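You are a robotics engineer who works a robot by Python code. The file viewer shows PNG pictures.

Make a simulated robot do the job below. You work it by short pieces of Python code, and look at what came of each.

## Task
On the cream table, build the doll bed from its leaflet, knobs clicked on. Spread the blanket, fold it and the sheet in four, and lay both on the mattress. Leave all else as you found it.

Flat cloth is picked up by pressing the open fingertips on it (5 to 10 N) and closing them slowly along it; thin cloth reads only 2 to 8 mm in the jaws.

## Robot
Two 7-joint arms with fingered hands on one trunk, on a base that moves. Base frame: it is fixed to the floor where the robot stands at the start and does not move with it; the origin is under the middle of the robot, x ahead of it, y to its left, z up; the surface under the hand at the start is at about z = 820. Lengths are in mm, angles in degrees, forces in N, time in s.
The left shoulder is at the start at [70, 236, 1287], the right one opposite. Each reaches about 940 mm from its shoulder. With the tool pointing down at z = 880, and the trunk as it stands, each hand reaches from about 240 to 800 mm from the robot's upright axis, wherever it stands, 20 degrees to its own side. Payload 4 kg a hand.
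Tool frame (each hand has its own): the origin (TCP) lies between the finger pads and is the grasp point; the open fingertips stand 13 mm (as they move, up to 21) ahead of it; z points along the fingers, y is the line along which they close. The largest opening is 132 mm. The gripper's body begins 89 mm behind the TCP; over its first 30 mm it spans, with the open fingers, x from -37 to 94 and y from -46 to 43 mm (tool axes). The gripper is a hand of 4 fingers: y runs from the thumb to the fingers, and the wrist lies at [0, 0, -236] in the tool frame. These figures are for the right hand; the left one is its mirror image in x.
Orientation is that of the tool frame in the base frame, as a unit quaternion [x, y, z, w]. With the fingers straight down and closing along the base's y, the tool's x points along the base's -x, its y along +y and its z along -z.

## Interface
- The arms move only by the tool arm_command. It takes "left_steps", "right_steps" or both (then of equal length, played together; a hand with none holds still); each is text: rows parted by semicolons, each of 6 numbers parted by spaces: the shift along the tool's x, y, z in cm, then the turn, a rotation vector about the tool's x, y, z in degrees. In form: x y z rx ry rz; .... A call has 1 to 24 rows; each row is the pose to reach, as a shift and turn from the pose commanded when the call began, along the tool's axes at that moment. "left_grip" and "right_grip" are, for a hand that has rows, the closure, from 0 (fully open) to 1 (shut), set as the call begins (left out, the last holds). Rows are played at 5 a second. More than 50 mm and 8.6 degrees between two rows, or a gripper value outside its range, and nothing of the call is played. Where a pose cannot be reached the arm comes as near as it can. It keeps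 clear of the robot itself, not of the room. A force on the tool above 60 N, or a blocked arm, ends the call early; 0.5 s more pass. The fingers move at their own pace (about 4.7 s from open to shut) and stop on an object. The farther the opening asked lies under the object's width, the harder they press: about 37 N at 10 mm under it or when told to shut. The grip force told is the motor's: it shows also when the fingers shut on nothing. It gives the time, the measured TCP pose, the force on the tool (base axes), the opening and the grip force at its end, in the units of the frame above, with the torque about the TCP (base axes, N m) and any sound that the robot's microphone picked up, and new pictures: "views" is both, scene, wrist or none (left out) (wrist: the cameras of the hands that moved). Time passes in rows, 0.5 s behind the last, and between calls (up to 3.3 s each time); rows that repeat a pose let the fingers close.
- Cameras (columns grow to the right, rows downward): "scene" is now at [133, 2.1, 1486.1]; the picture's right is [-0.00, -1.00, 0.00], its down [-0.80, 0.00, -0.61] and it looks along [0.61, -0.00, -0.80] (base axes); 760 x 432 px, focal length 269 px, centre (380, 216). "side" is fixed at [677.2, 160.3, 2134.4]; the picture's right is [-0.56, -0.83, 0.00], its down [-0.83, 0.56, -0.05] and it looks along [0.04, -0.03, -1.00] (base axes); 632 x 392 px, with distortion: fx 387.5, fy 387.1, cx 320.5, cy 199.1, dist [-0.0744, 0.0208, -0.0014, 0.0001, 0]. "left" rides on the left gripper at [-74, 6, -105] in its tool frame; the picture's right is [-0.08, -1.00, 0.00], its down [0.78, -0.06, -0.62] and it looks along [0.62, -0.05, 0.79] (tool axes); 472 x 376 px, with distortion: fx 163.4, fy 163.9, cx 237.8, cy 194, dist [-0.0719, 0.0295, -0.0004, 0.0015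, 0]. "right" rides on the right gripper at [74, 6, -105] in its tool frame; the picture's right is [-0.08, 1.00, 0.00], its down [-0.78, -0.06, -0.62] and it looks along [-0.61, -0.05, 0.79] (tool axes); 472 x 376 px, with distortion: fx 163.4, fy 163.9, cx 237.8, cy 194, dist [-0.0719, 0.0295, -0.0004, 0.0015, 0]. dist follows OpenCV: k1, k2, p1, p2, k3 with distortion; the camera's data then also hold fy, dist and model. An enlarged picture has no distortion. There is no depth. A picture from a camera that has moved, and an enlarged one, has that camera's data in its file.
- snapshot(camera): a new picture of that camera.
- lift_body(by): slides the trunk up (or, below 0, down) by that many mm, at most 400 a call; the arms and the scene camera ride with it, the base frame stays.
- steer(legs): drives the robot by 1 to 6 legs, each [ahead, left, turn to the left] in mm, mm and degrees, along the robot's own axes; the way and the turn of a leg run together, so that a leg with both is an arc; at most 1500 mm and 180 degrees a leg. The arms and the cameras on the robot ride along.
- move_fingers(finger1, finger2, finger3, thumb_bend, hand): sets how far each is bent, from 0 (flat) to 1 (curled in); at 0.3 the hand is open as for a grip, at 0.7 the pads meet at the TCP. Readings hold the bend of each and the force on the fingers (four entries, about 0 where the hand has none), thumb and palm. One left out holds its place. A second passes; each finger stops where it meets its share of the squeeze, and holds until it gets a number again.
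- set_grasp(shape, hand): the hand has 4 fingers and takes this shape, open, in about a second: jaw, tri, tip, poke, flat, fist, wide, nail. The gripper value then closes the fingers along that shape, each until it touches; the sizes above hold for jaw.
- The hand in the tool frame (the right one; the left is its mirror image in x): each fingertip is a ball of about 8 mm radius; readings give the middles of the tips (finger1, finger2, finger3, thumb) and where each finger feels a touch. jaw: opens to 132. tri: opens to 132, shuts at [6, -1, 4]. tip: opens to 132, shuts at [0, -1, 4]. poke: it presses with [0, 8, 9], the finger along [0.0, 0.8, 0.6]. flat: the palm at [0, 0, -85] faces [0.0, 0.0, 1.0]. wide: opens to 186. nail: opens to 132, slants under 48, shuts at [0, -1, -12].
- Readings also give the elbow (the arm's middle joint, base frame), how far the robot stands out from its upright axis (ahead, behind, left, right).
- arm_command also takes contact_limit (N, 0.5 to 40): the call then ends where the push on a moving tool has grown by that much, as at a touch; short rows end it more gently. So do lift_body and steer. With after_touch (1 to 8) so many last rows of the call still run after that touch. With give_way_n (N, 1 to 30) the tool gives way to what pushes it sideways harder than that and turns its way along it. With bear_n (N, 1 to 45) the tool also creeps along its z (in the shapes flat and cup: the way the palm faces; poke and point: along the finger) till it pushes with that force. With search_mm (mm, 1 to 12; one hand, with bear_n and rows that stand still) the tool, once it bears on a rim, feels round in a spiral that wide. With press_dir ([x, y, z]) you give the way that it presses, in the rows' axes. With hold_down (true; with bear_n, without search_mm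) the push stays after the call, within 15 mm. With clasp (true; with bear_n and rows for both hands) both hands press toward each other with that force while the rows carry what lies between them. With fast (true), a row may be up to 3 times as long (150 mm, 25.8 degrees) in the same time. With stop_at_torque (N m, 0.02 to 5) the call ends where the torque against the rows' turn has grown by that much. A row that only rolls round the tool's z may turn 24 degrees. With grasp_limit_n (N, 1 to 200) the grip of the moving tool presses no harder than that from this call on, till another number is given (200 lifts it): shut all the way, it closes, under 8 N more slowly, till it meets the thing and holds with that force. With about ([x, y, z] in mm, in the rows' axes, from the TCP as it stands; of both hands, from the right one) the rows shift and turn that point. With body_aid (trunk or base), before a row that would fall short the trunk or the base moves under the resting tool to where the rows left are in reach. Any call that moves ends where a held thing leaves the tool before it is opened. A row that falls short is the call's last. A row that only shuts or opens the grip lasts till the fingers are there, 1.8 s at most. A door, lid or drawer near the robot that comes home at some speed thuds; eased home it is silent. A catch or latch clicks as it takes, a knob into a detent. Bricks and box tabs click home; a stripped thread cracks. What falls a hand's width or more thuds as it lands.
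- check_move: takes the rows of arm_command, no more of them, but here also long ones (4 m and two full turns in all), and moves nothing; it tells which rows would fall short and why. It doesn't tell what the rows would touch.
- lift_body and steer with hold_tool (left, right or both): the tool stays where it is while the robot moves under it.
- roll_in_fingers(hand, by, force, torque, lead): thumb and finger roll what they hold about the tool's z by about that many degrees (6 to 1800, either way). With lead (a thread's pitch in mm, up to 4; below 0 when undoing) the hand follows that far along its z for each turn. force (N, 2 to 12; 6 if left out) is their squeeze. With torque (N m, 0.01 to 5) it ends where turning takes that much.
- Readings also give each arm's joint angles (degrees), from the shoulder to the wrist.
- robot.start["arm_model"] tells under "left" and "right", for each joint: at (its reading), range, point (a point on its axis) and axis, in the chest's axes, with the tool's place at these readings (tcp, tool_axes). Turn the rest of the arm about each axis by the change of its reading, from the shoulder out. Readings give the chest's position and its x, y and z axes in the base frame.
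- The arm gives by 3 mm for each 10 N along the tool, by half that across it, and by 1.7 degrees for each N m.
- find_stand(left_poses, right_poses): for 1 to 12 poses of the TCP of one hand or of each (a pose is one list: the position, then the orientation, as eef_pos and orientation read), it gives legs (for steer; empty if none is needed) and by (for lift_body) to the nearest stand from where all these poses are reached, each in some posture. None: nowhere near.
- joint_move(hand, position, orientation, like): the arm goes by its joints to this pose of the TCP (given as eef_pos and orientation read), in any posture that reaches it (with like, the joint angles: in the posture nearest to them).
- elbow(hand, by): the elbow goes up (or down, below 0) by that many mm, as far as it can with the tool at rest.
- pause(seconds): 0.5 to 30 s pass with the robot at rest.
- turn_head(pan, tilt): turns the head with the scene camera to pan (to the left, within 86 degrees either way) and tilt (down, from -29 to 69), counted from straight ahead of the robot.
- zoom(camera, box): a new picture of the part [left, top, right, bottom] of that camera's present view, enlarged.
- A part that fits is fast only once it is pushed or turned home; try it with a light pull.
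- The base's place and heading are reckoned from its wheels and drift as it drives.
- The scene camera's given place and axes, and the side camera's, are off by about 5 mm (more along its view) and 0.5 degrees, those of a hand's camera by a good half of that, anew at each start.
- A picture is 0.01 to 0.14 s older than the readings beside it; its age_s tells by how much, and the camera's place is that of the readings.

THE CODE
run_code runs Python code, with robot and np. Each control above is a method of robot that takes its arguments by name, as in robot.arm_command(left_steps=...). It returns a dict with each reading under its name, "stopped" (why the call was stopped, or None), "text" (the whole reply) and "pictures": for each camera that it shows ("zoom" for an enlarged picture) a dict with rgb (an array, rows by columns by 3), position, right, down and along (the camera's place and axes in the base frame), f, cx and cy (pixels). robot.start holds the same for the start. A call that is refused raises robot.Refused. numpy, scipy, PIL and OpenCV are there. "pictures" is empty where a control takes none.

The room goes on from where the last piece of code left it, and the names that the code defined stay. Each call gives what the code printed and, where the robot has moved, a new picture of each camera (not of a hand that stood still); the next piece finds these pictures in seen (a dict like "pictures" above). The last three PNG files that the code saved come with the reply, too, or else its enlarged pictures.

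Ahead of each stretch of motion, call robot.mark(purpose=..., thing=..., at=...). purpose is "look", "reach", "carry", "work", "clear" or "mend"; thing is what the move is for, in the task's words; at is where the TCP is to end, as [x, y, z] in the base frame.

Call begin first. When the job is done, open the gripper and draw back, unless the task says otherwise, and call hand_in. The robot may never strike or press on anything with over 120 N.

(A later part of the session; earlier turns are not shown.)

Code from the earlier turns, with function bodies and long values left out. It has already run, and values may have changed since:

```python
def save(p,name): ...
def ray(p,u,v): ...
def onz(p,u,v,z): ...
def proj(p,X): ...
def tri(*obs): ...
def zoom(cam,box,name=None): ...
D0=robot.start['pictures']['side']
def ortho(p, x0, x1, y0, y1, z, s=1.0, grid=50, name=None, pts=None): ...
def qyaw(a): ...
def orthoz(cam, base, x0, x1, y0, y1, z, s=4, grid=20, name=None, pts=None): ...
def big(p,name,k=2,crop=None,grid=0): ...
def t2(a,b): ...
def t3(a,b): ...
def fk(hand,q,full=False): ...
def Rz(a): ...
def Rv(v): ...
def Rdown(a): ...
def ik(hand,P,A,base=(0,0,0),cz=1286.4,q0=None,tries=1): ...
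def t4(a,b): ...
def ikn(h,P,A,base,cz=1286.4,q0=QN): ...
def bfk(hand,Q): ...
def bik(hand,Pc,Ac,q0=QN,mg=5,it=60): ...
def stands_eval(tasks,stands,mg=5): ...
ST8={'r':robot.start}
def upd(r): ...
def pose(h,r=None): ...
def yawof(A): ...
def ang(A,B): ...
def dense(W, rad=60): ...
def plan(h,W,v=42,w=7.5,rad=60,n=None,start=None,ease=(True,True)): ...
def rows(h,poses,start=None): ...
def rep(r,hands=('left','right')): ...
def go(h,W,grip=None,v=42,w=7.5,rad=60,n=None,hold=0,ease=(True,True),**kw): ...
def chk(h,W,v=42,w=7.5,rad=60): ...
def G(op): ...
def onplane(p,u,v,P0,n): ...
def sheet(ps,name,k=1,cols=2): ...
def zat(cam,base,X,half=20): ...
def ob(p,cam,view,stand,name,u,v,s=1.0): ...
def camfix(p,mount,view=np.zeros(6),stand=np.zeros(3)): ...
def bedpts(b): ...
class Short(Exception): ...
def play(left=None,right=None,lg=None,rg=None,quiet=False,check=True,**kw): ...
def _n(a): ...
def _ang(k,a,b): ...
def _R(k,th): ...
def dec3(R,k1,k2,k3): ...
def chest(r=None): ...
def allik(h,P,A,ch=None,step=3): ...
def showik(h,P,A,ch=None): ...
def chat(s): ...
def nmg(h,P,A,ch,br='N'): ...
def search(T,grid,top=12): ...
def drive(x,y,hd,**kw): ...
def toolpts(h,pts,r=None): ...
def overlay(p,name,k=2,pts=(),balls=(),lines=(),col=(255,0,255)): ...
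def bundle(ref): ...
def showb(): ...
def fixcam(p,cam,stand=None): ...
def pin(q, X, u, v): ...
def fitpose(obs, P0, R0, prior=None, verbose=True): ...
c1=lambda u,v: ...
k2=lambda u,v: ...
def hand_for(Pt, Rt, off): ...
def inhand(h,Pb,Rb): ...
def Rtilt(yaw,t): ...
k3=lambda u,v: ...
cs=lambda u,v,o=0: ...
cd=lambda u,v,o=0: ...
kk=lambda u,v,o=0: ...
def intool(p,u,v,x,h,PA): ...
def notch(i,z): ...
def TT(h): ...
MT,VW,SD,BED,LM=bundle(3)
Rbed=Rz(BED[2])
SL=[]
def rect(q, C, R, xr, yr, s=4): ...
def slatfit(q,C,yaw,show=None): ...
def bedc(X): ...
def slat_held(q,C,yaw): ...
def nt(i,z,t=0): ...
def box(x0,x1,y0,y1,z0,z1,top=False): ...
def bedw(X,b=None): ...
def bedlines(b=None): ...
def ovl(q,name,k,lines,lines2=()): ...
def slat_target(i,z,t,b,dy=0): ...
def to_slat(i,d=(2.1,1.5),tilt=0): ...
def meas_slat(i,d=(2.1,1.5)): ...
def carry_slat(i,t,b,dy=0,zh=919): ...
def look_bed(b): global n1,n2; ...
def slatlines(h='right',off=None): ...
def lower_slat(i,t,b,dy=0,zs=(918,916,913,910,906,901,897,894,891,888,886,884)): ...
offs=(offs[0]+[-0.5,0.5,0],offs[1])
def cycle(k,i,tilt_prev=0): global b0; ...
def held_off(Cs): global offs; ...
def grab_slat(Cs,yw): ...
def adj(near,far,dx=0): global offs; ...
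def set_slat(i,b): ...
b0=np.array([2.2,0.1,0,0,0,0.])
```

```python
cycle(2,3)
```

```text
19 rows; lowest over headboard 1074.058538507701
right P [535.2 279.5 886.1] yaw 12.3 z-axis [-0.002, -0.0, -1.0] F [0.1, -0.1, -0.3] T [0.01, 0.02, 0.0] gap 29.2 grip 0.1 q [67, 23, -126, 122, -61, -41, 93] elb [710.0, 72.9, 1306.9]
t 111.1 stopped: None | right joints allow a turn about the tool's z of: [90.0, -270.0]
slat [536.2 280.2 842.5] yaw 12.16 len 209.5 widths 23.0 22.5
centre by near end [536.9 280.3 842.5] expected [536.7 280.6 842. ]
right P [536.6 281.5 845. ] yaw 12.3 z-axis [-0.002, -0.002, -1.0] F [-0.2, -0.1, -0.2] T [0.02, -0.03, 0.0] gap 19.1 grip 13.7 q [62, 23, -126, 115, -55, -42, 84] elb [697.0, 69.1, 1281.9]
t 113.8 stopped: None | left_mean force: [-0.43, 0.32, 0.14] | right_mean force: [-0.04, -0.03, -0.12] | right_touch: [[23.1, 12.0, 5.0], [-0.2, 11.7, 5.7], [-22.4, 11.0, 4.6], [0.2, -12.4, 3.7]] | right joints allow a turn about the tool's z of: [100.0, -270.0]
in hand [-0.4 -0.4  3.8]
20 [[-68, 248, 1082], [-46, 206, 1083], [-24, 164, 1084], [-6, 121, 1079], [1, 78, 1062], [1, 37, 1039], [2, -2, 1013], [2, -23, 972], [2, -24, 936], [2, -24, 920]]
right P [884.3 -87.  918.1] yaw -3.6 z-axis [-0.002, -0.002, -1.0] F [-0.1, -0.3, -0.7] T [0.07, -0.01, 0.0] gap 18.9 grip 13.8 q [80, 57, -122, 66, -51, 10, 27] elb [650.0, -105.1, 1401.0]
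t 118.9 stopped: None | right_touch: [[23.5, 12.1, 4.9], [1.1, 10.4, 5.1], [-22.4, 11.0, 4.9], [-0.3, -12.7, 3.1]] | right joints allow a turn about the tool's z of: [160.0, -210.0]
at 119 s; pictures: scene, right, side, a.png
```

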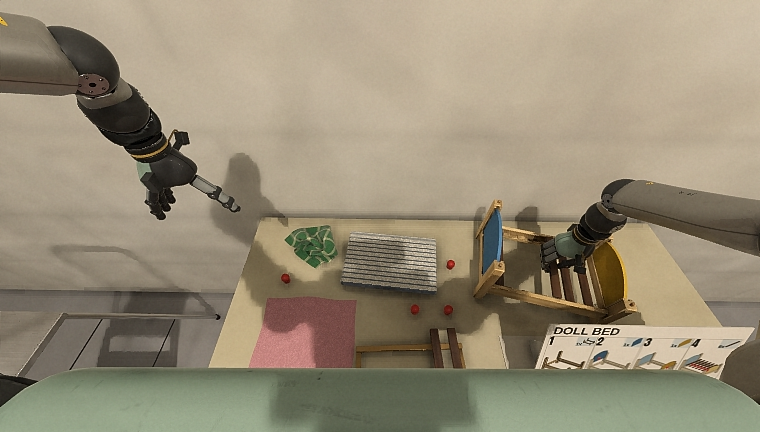

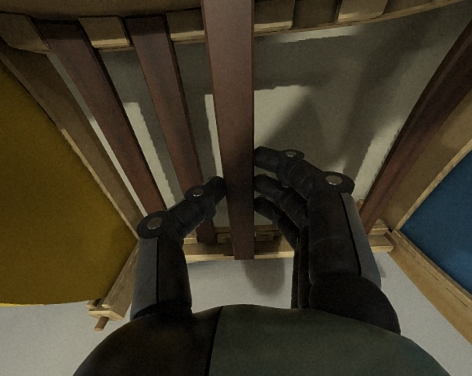

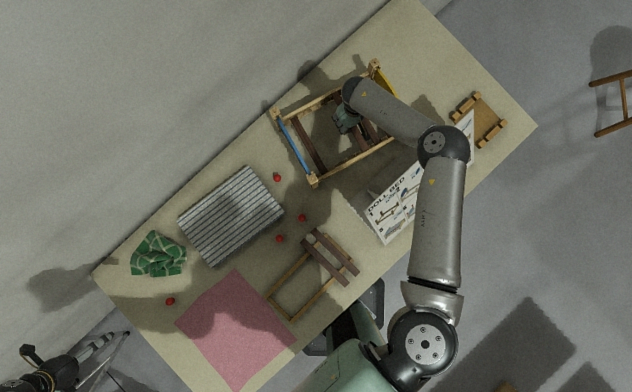

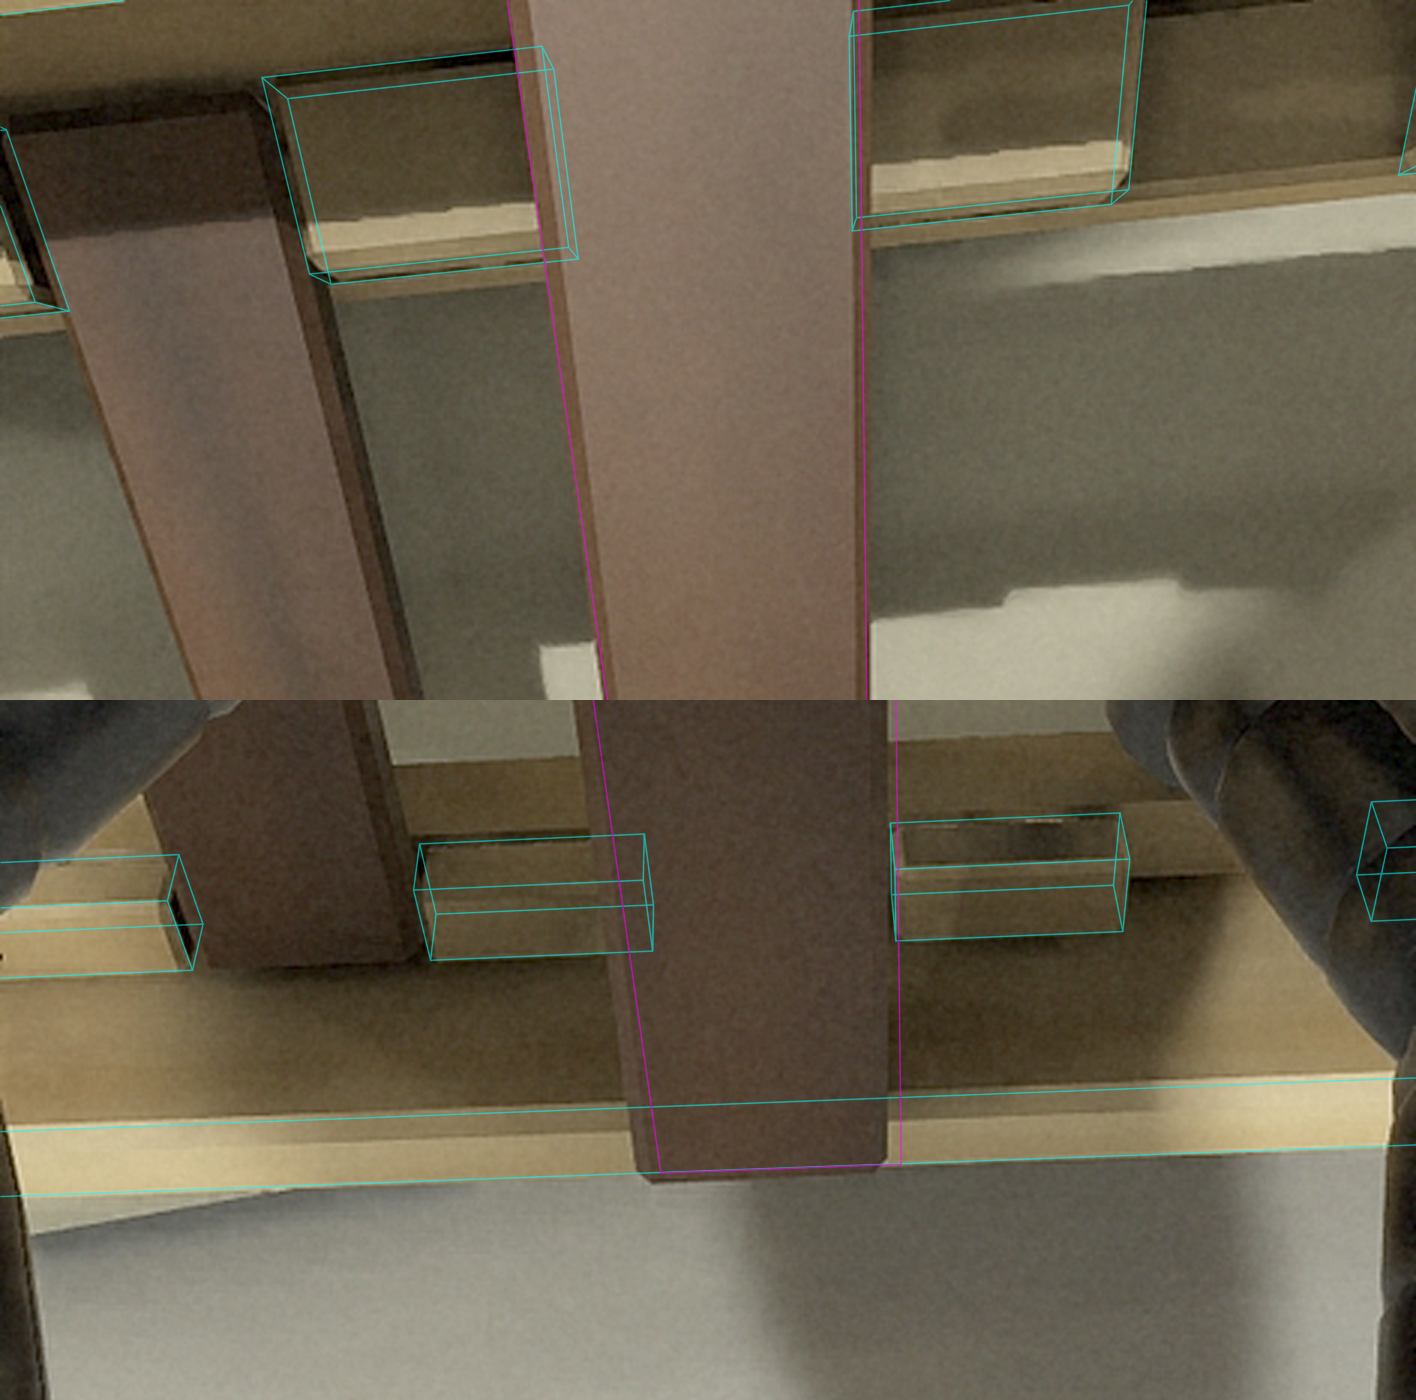

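```python
adj(0.5,-1.7,-0.2);offs[0][2]=3.0;b0=np.array([2.0,0.1,0,0,0,0.])
set_slat(3,b0)
```

```text
from [  1.6 -25.5 915.1]
right P [885.5 -85.9 891.6] yaw -3.0 z-axis [-0.006, 0.008, -1.0] F [-0.4, 0.0, 0.2] T [0.07, -0.02, 0.01] gap 19.1 grip 13.9 q [77, 54, -124, 61, -47, 13, 28] elb [657.9, -91.9, 1386.1]
t 121.6 stopped: stopped in row 11 (right hand): the force on the tool changed by as much as was asked; the commanded pose now lies on the row's line, as far along as the tool got | right_touch: [[23.5, 11.7, 5.1], [-0.1, 11.1, 5.1], [-23.1, 10.8, 4.8], [-0.9, -12.4, 2.9]] | right joints allow a turn about the tool's z of: [170.0, -210.0] | stopped in row 11 (right hand): the force on the tool changed by as much as was asked; the commanded pose now lies on the row's line, as far along as the tool got
slat now [  2.7 -24.3 888.6]
right P [885.4 -86.1 891.5] yaw -3.1 z-axis [-0.004, 0.008, -1.0] F [0.0, -0.2, -0.5] T [0.04, -0.01, 0.01] gap 26.7 grip 0.0 q [77, 54, -124, 61, -47, 13, 28] elb [657.9, -91.9, 1386.1]
t 122.7 stopped: None | left_mean force: [-0.32, 0.2, 0.23] | right_mean force: [-0.05, -0.28, -0.03] | right joints allow a turn about the tool's z of: [170.0, -210.0]
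at 123 s; pictures: scene, right, side, a.png
```

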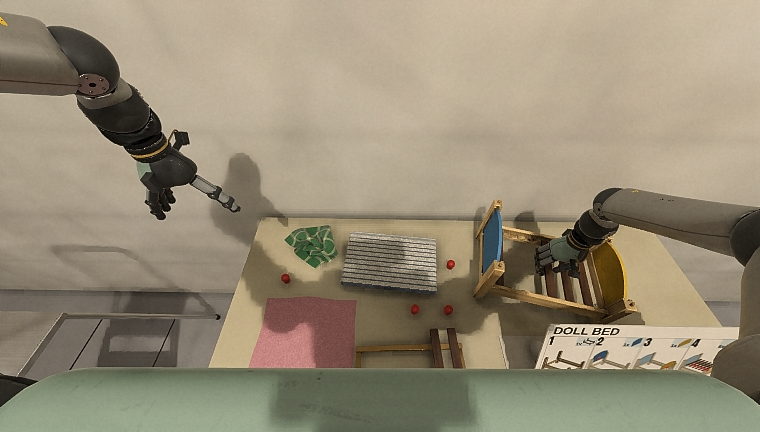

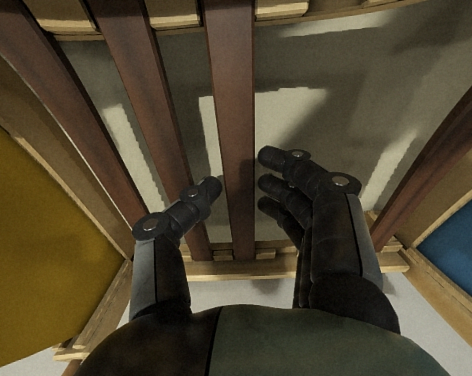

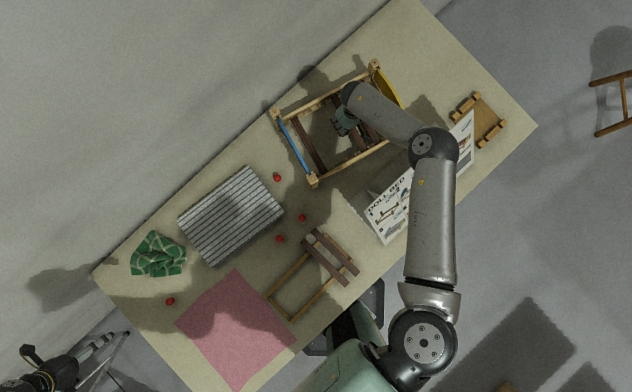

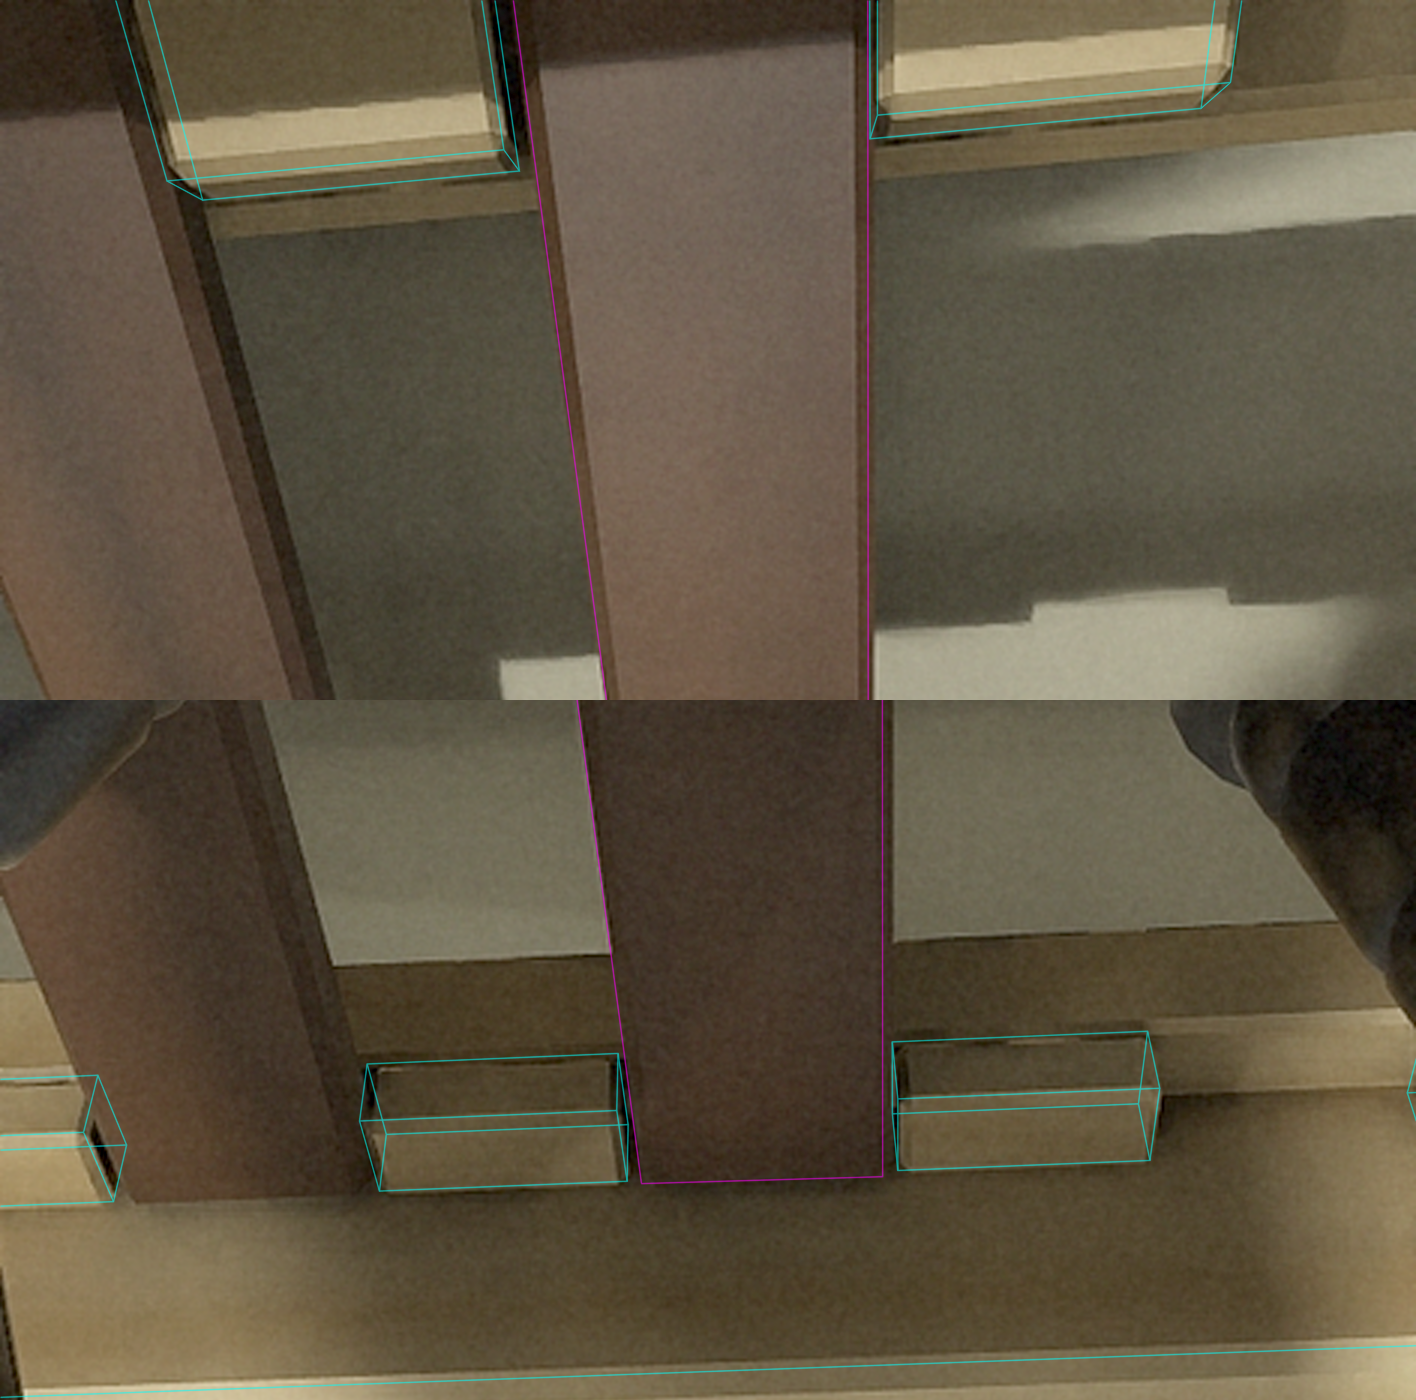

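```python
b0=np.array([2.2,0.1,0,0,0,0.]);cycle(1,2)
```

```text
18 rows; lowest over headboard 1076.687699392957
right P [545.7 230.5 882.3] yaw 12.6 z-axis [0.001, -0.006, -1.0] F [-0.2, 0.0, -0.5] T [0.0, -0.05, 0.01] gap 28.3 grip 0.0 q [66, 34, -126, 124, -56, -44, 81] elb [693.2, 7.1, 1311.9]
t 127.4 stopped: None | right joints allow a turn about the tool's z of: [100.0, -260.0]
slat [547.  232.4 842.5] yaw 12.98 len 210.2 widths 23.0 17.5
centre by near end [547.4 232.5 842.5] expected [546.9 231.8 842. ]
right P [546.7 233.8 844.6] yaw 12.6 z-axis [0.0, 0.0, -1.0] F [0.0, -0.3, -0.4] T [0.06, 0.01, 0.0] gap 20.0 grip 13.5 q [61, 34, -125, 117, -50, -44, 72] elb [678.9, 3.9, 1289.1]
t 129.8 stopped: None | left_mean force: [-0.17, 0.15, 0.43] | right_mean force: [0.01, -0.18, -0.26] | right_touch: [[22.6, 12.0, 4.6], [0.2, 11.2, 5.6], [-23.1, 11.4, 5.1], [0.2, -13.5, 3.0]] | right joints allow a turn about the tool's z of: [110.0, -250.0]
in hand [-0.7 -1.   3.4]
19 [[-64, 240, 1082], [-42, 199, 1083], [-20, 157, 1084], [-4, 115, 1074], [1, 77, 1048], [1, 44, 1014], [1, 27, 971], [2, 26, 936], [2, 26, 919]]
right P [889.  -36.7 918.4] yaw -3.3 z-axis [0.004, 0.006, -1.0] F [0.2, -0.3, -1.0] T [0.07, 0.02, 0.01] gap 19.3 grip 14.1 q [80, 55, -119, 70, -53, 6, 32] elb [658.9, -95.3, 1398.0]
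t 134.1 stopped: None | right_touch: [[23.0, 11.1, 4.9], [-0.4, 10.7, 4.6], [-22.4, 10.5, 4.7], [0.0, -13.5, 3.0]] | right joints allow a turn about the tool's z of: [150.0, -210.0]
at 134 s; pictures: scene, right, side, a.png
```

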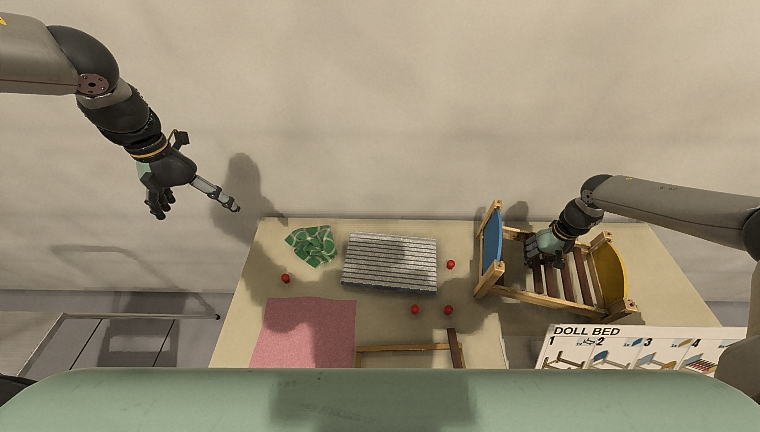

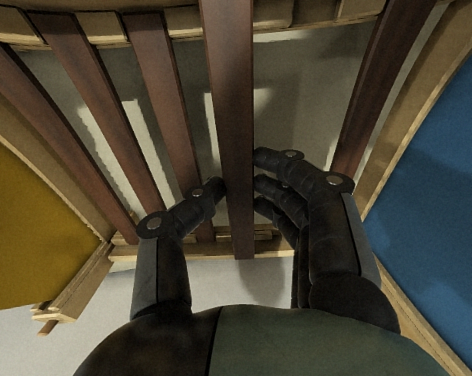

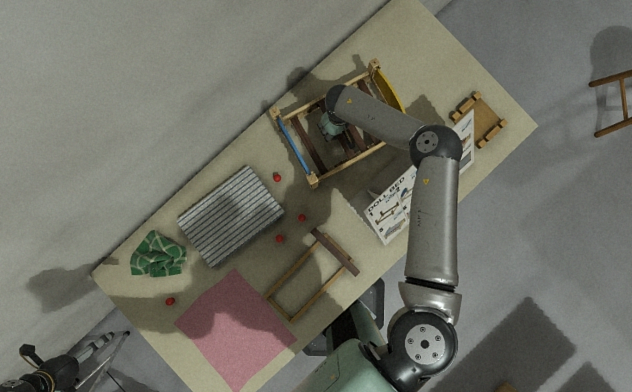

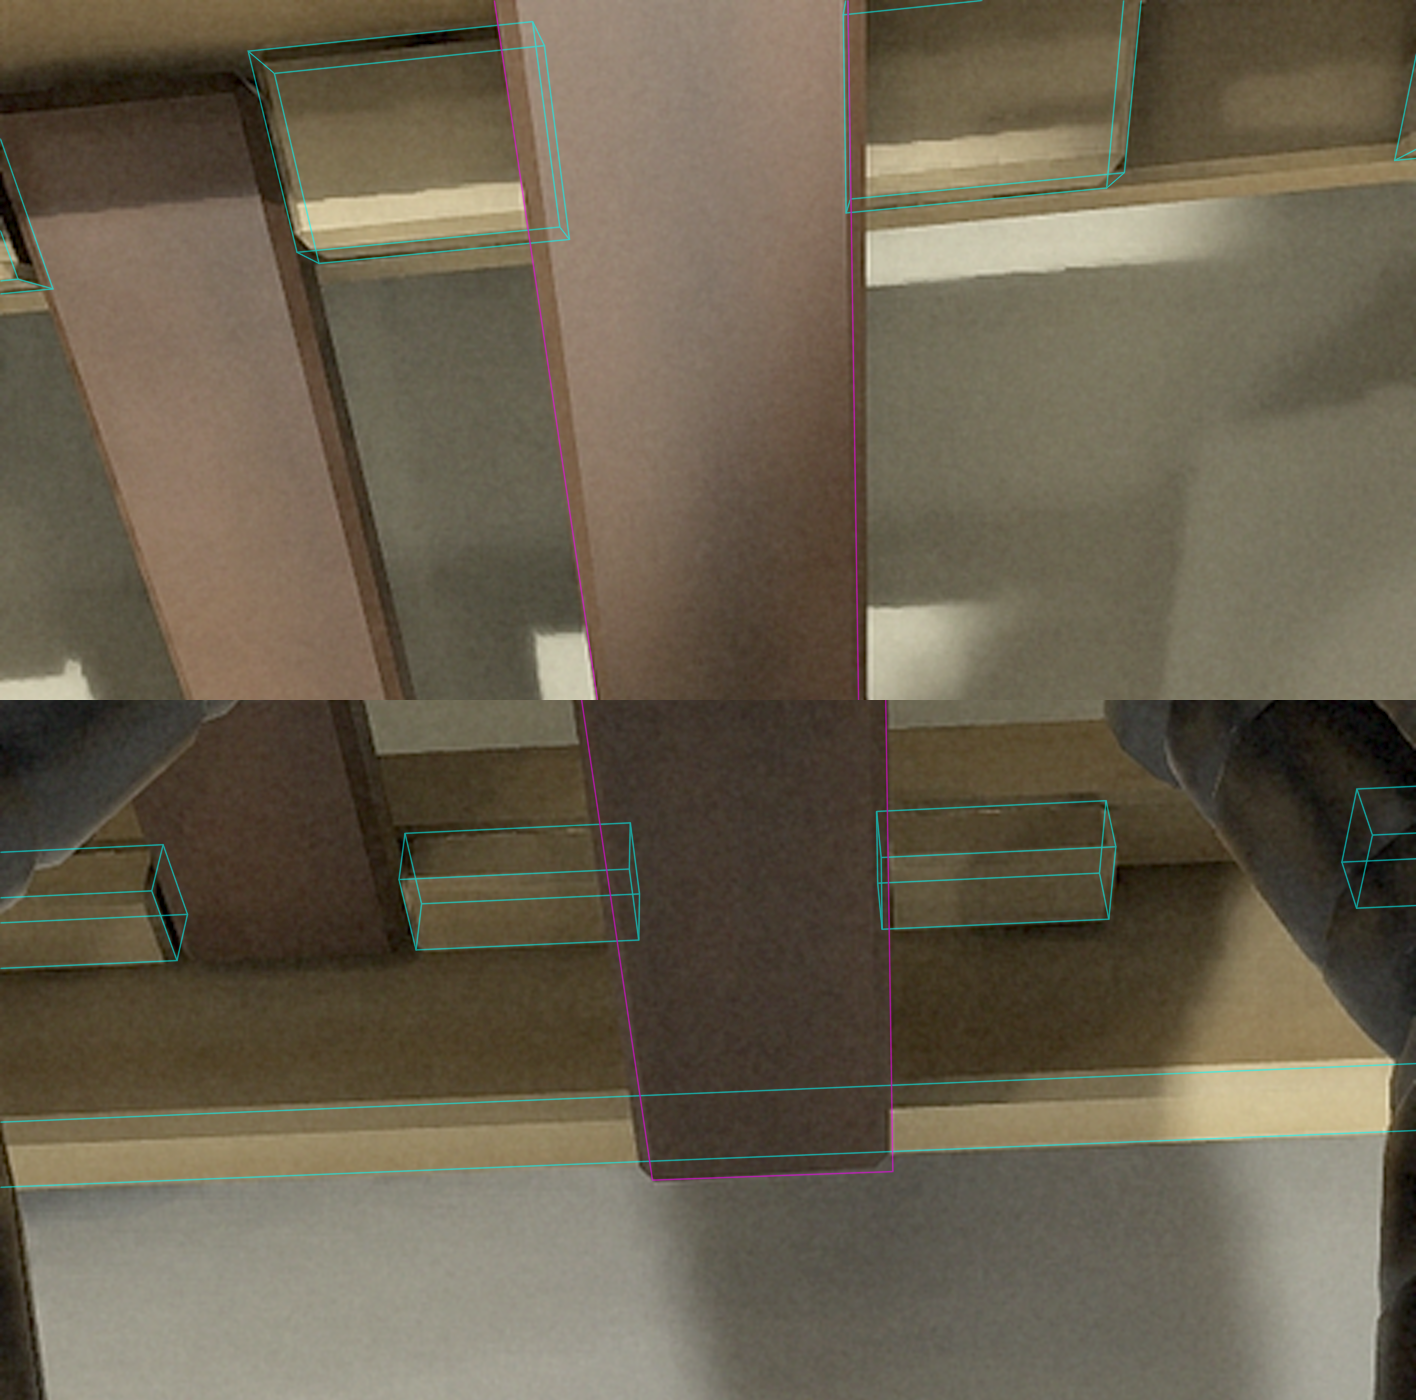

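```python
adj(0.6,-0.7,0.2);b0=np.array([1.9,0.0,0,0,0,0.])
set_slat(2,b0)
```

```text
from [  2.7  25.  915. ]
right P [888.7 -36.8 891. ] yaw -3.2 z-axis [-0.004, -0.006, -1.0] F [-0.4, 0.1, 0.4] T [0.05, -0.01, 0.02] gap 19.3 grip 13.4 q [76, 52, -119, 65, -50, 7, 32] elb [666.2, -82.1, 1380.9]
t 136.8 stopped: stopped in row 11 (right hand): the force on the tool changed by as much as was asked; the commanded pose now lies on the row's line, as far along as the tool got | right_touch: [[23.1, 10.7, 5.5], [0.2, 10.4, 5.0], [-22.9, 11.0, 5.3], [0.4, -13.2, 2.9]] | right joints allow a turn about the tool's z of: [160.0, -210.0] | stopped in row 11 (right hand): the force on the tool changed by as much as was asked; the commanded pose now lies on the row's line, as far along as the tool got
slat now [  2.4  24.8 887.6]
right P [888.6 -37.  890.7] yaw -3.3 z-axis [-0.004, -0.006, -1.0] F [0.0, -0.2, -0.4] T [0.04, 0.0, 0.0] gap 27.6 grip 0.1 q [76, 52, -119, 65, -50, 7, 32] elb [666.2, -82.1, 1380.9]
t 138.1 stopped: None | left_mean force: [-0.18, 0.36, 0.39] | right_mean force: [-0.16, 0.01, 0.12] | right joints allow a turn about the tool's z of: [160.0, -210.0]
at 138 s; pictures: scene, right, side, a.png
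```

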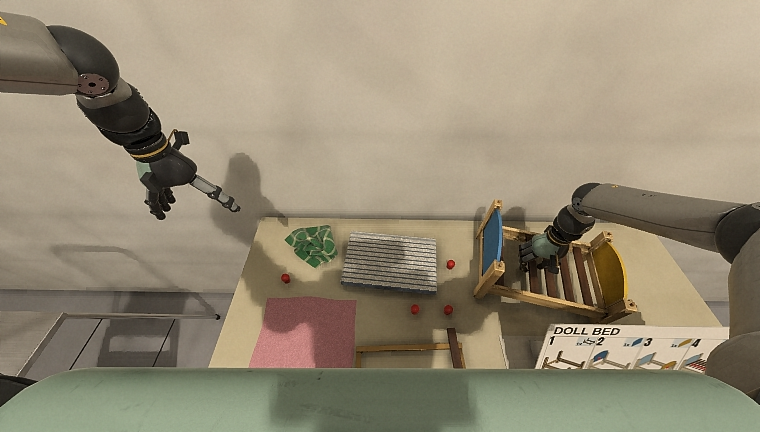

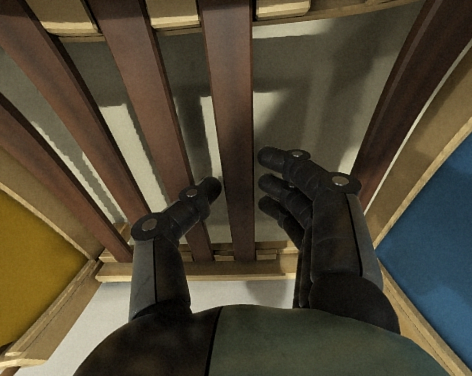

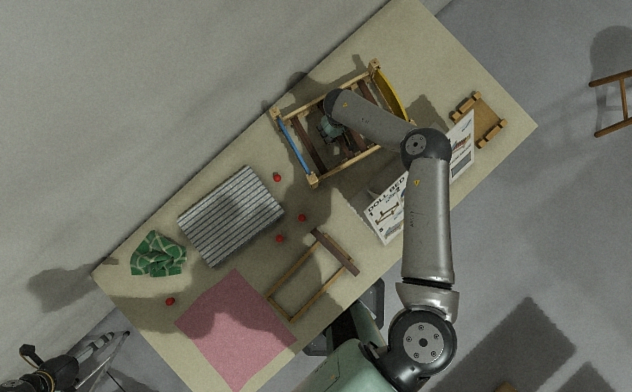

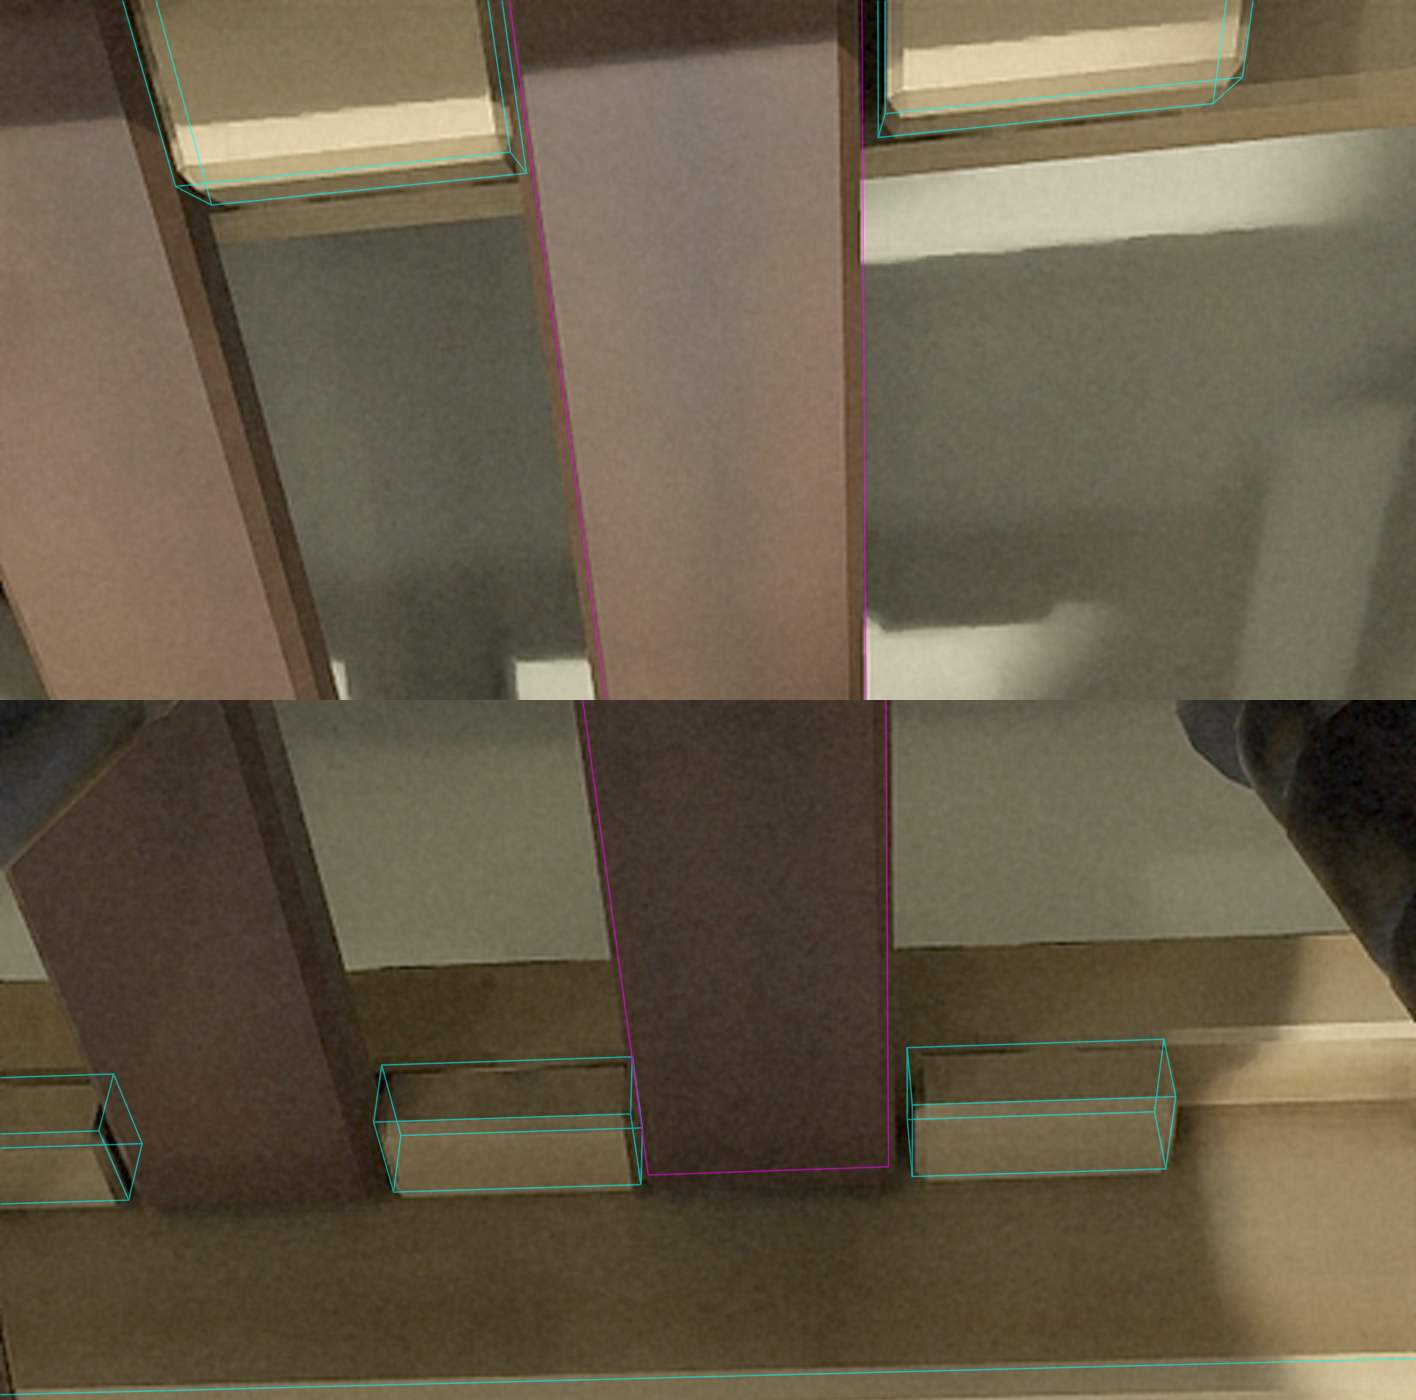

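```python
b0=np.array([2.1,0.0,0,0,0,0.]);cycle(0,1)
```

```text
17 rows; lowest over headboard 1075.0774986466452
right P [557.1 183.1 884.9] yaw 12.2 z-axis [0.002, -0.004, -1.0] F [-0.1, -0.2, -0.3] T [0.06, -0.02, 0.0] gap 31.1 grip 0.0 q [66, 46, -126, 126, -51, -44, 68] elb [664.1, -58.1, 1329.0]
t 142.0 stopped: None | right joints allow a turn about the tool's z of: [110.0, -240.0]
slat [557.6 181.9 842.5] yaw 12.20 len 210.0 widths 23.0 22.2
centre by near end [558.1 182.  842.5] expected [557.8 182.7 842. ]
right P [557.6 183.4 844.9] yaw 12.2 z-axis [-0.0, 0.004, -1.0] F [0.1, -0.1, -0.5] T [0.03, 0.03, 0.01] gap 20.5 grip 13.7 q [59, 47, -123, 119, -45, -44, 58] elb [648.0, -62.0, 1303.0]
t 144.6 stopped: None | left_mean force: [-0.23, 0.01, 0.4] | right_mean force: [0.05, -0.09, -0.24] | right_touch: [[23.1, 12.8, 5.0], [0.0, 11.7, 5.0], [-23.1, 13.0, 4.7], [0.0, -11.9, 3.4]] | right joints allow a turn about the tool's z of: [120.0, -240.0]
in hand [-0.5  0.3  3.7]
18 [[-344, 223, 853], [-344, 223, 869], [-335, 228, 916], [-302, 246, 946], [-61, 218, 1082], [-41, 174, 1083], [-21, 130, 1084], [-3, 89, 1067], [1, 77, 1021], [2, 75, 973], [2, 75, 937], [2, 75, 920]]
right P [892.4  12.4 918. ] yaw -3.4 z-axis [0.002, 0.004, -1.0] F [0.0, -0.3, -0.6] T [0.06, 0.01, 0.0] gap 20.5 grip 14.2 q [81, 51, -120, 73, -53, 5, 38] elb [673.9, -75.9, 1399.1]
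t 148.8 stopped: None | right_touch: [[23.0, 12.3, 5.3], [0.1, 11.9, 4.1], [-23.6, 12.9, 4.8], [0.3, -12.2, 3.7]] | right joints allow a turn about the tool's z of: [150.0, -220.0]
at 149 s; pictures: scene, right, side, a.png
```

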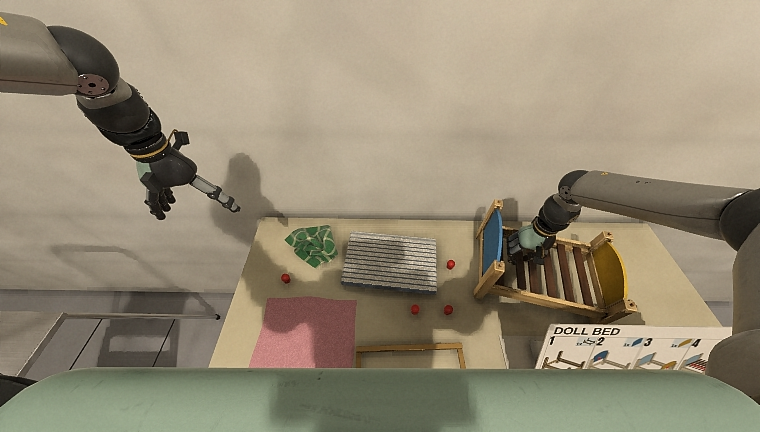

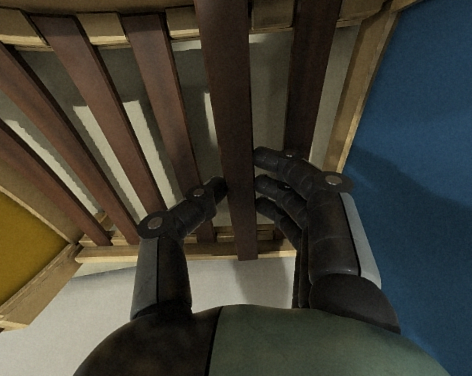

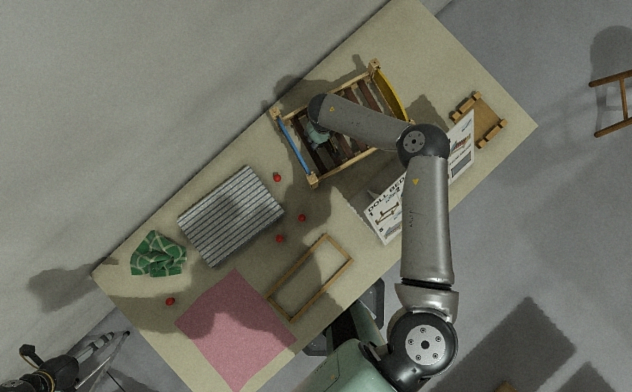

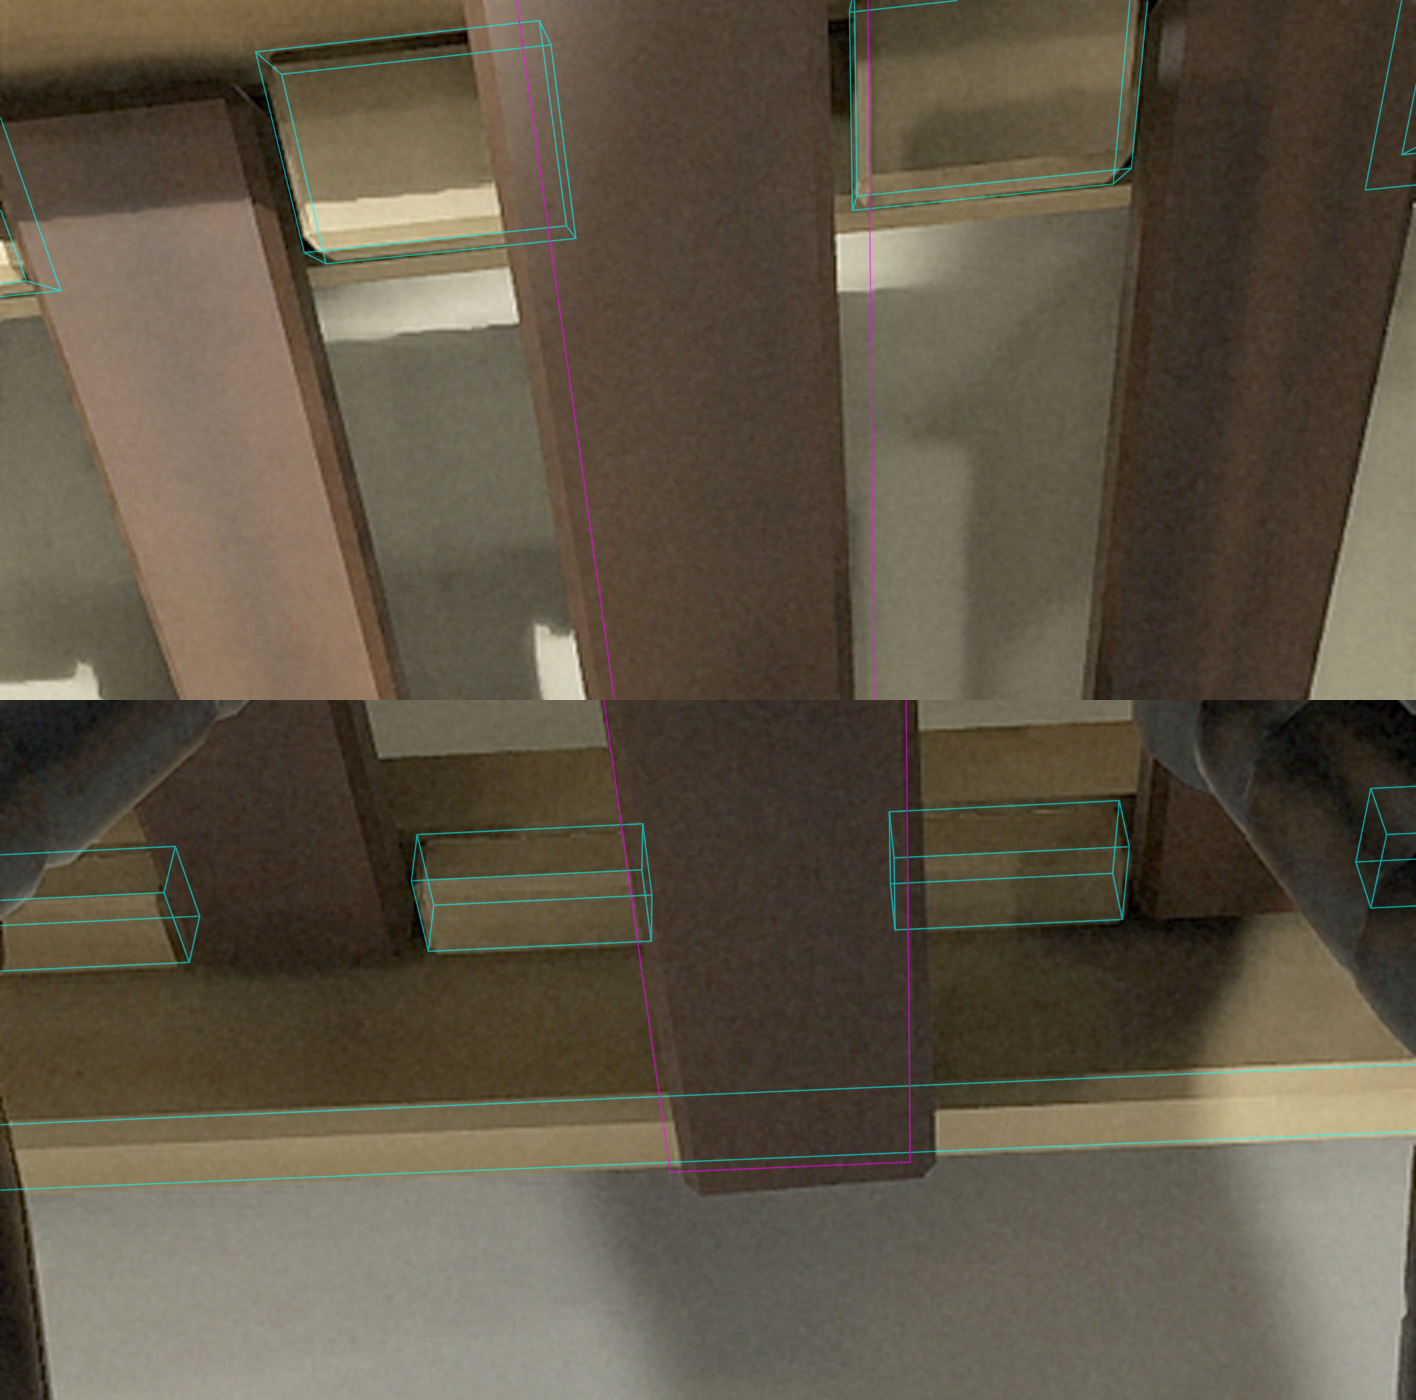

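```python
adj(-3.4,1.95,0);offs[0][2]=3.0
print(ST8['r']['right_fingertips'])
def slatlines2(b):
    # slat in the bed's told frame shifted back to the fixed cameras' frame
    return [(a-Rbed@b[:3],c-Rbed@b[:3]) for a,c in slatlines()]
d1=fixcam(zat('side',camfix(D0,MT['side'],stand=SD[0]),bedw([-100,75,915]),18),'side',0)
d2=fixcam(zat('side',camfix(D0,MT['side'],stand=SD[0]),bedw([100,75,915]),18),'side',0)
e1=fixcam(zat('scene',camfix(seen['scene'],MT['scene']),bedw([-100,75,915]),22),'scene')
e2=fixcam(zat('scene',camfix(seen['scene'],MT['scene']),bedw([100,75,915]),22),'scene')
sheet([ovl(x,None,1,bedlines(),slatlines2(b0)) for x in (d1,d2,e1,e2)],'b.png')
look_bed(b0)
```

```text
[[23.7, 17.4, 5.2], [-0.3, 18.4, 4.2], [-23.1, 17.9, 6.0], [-0.1, -18.5, 2.4]]
at 149 s; pictures: b.png, a.png
```

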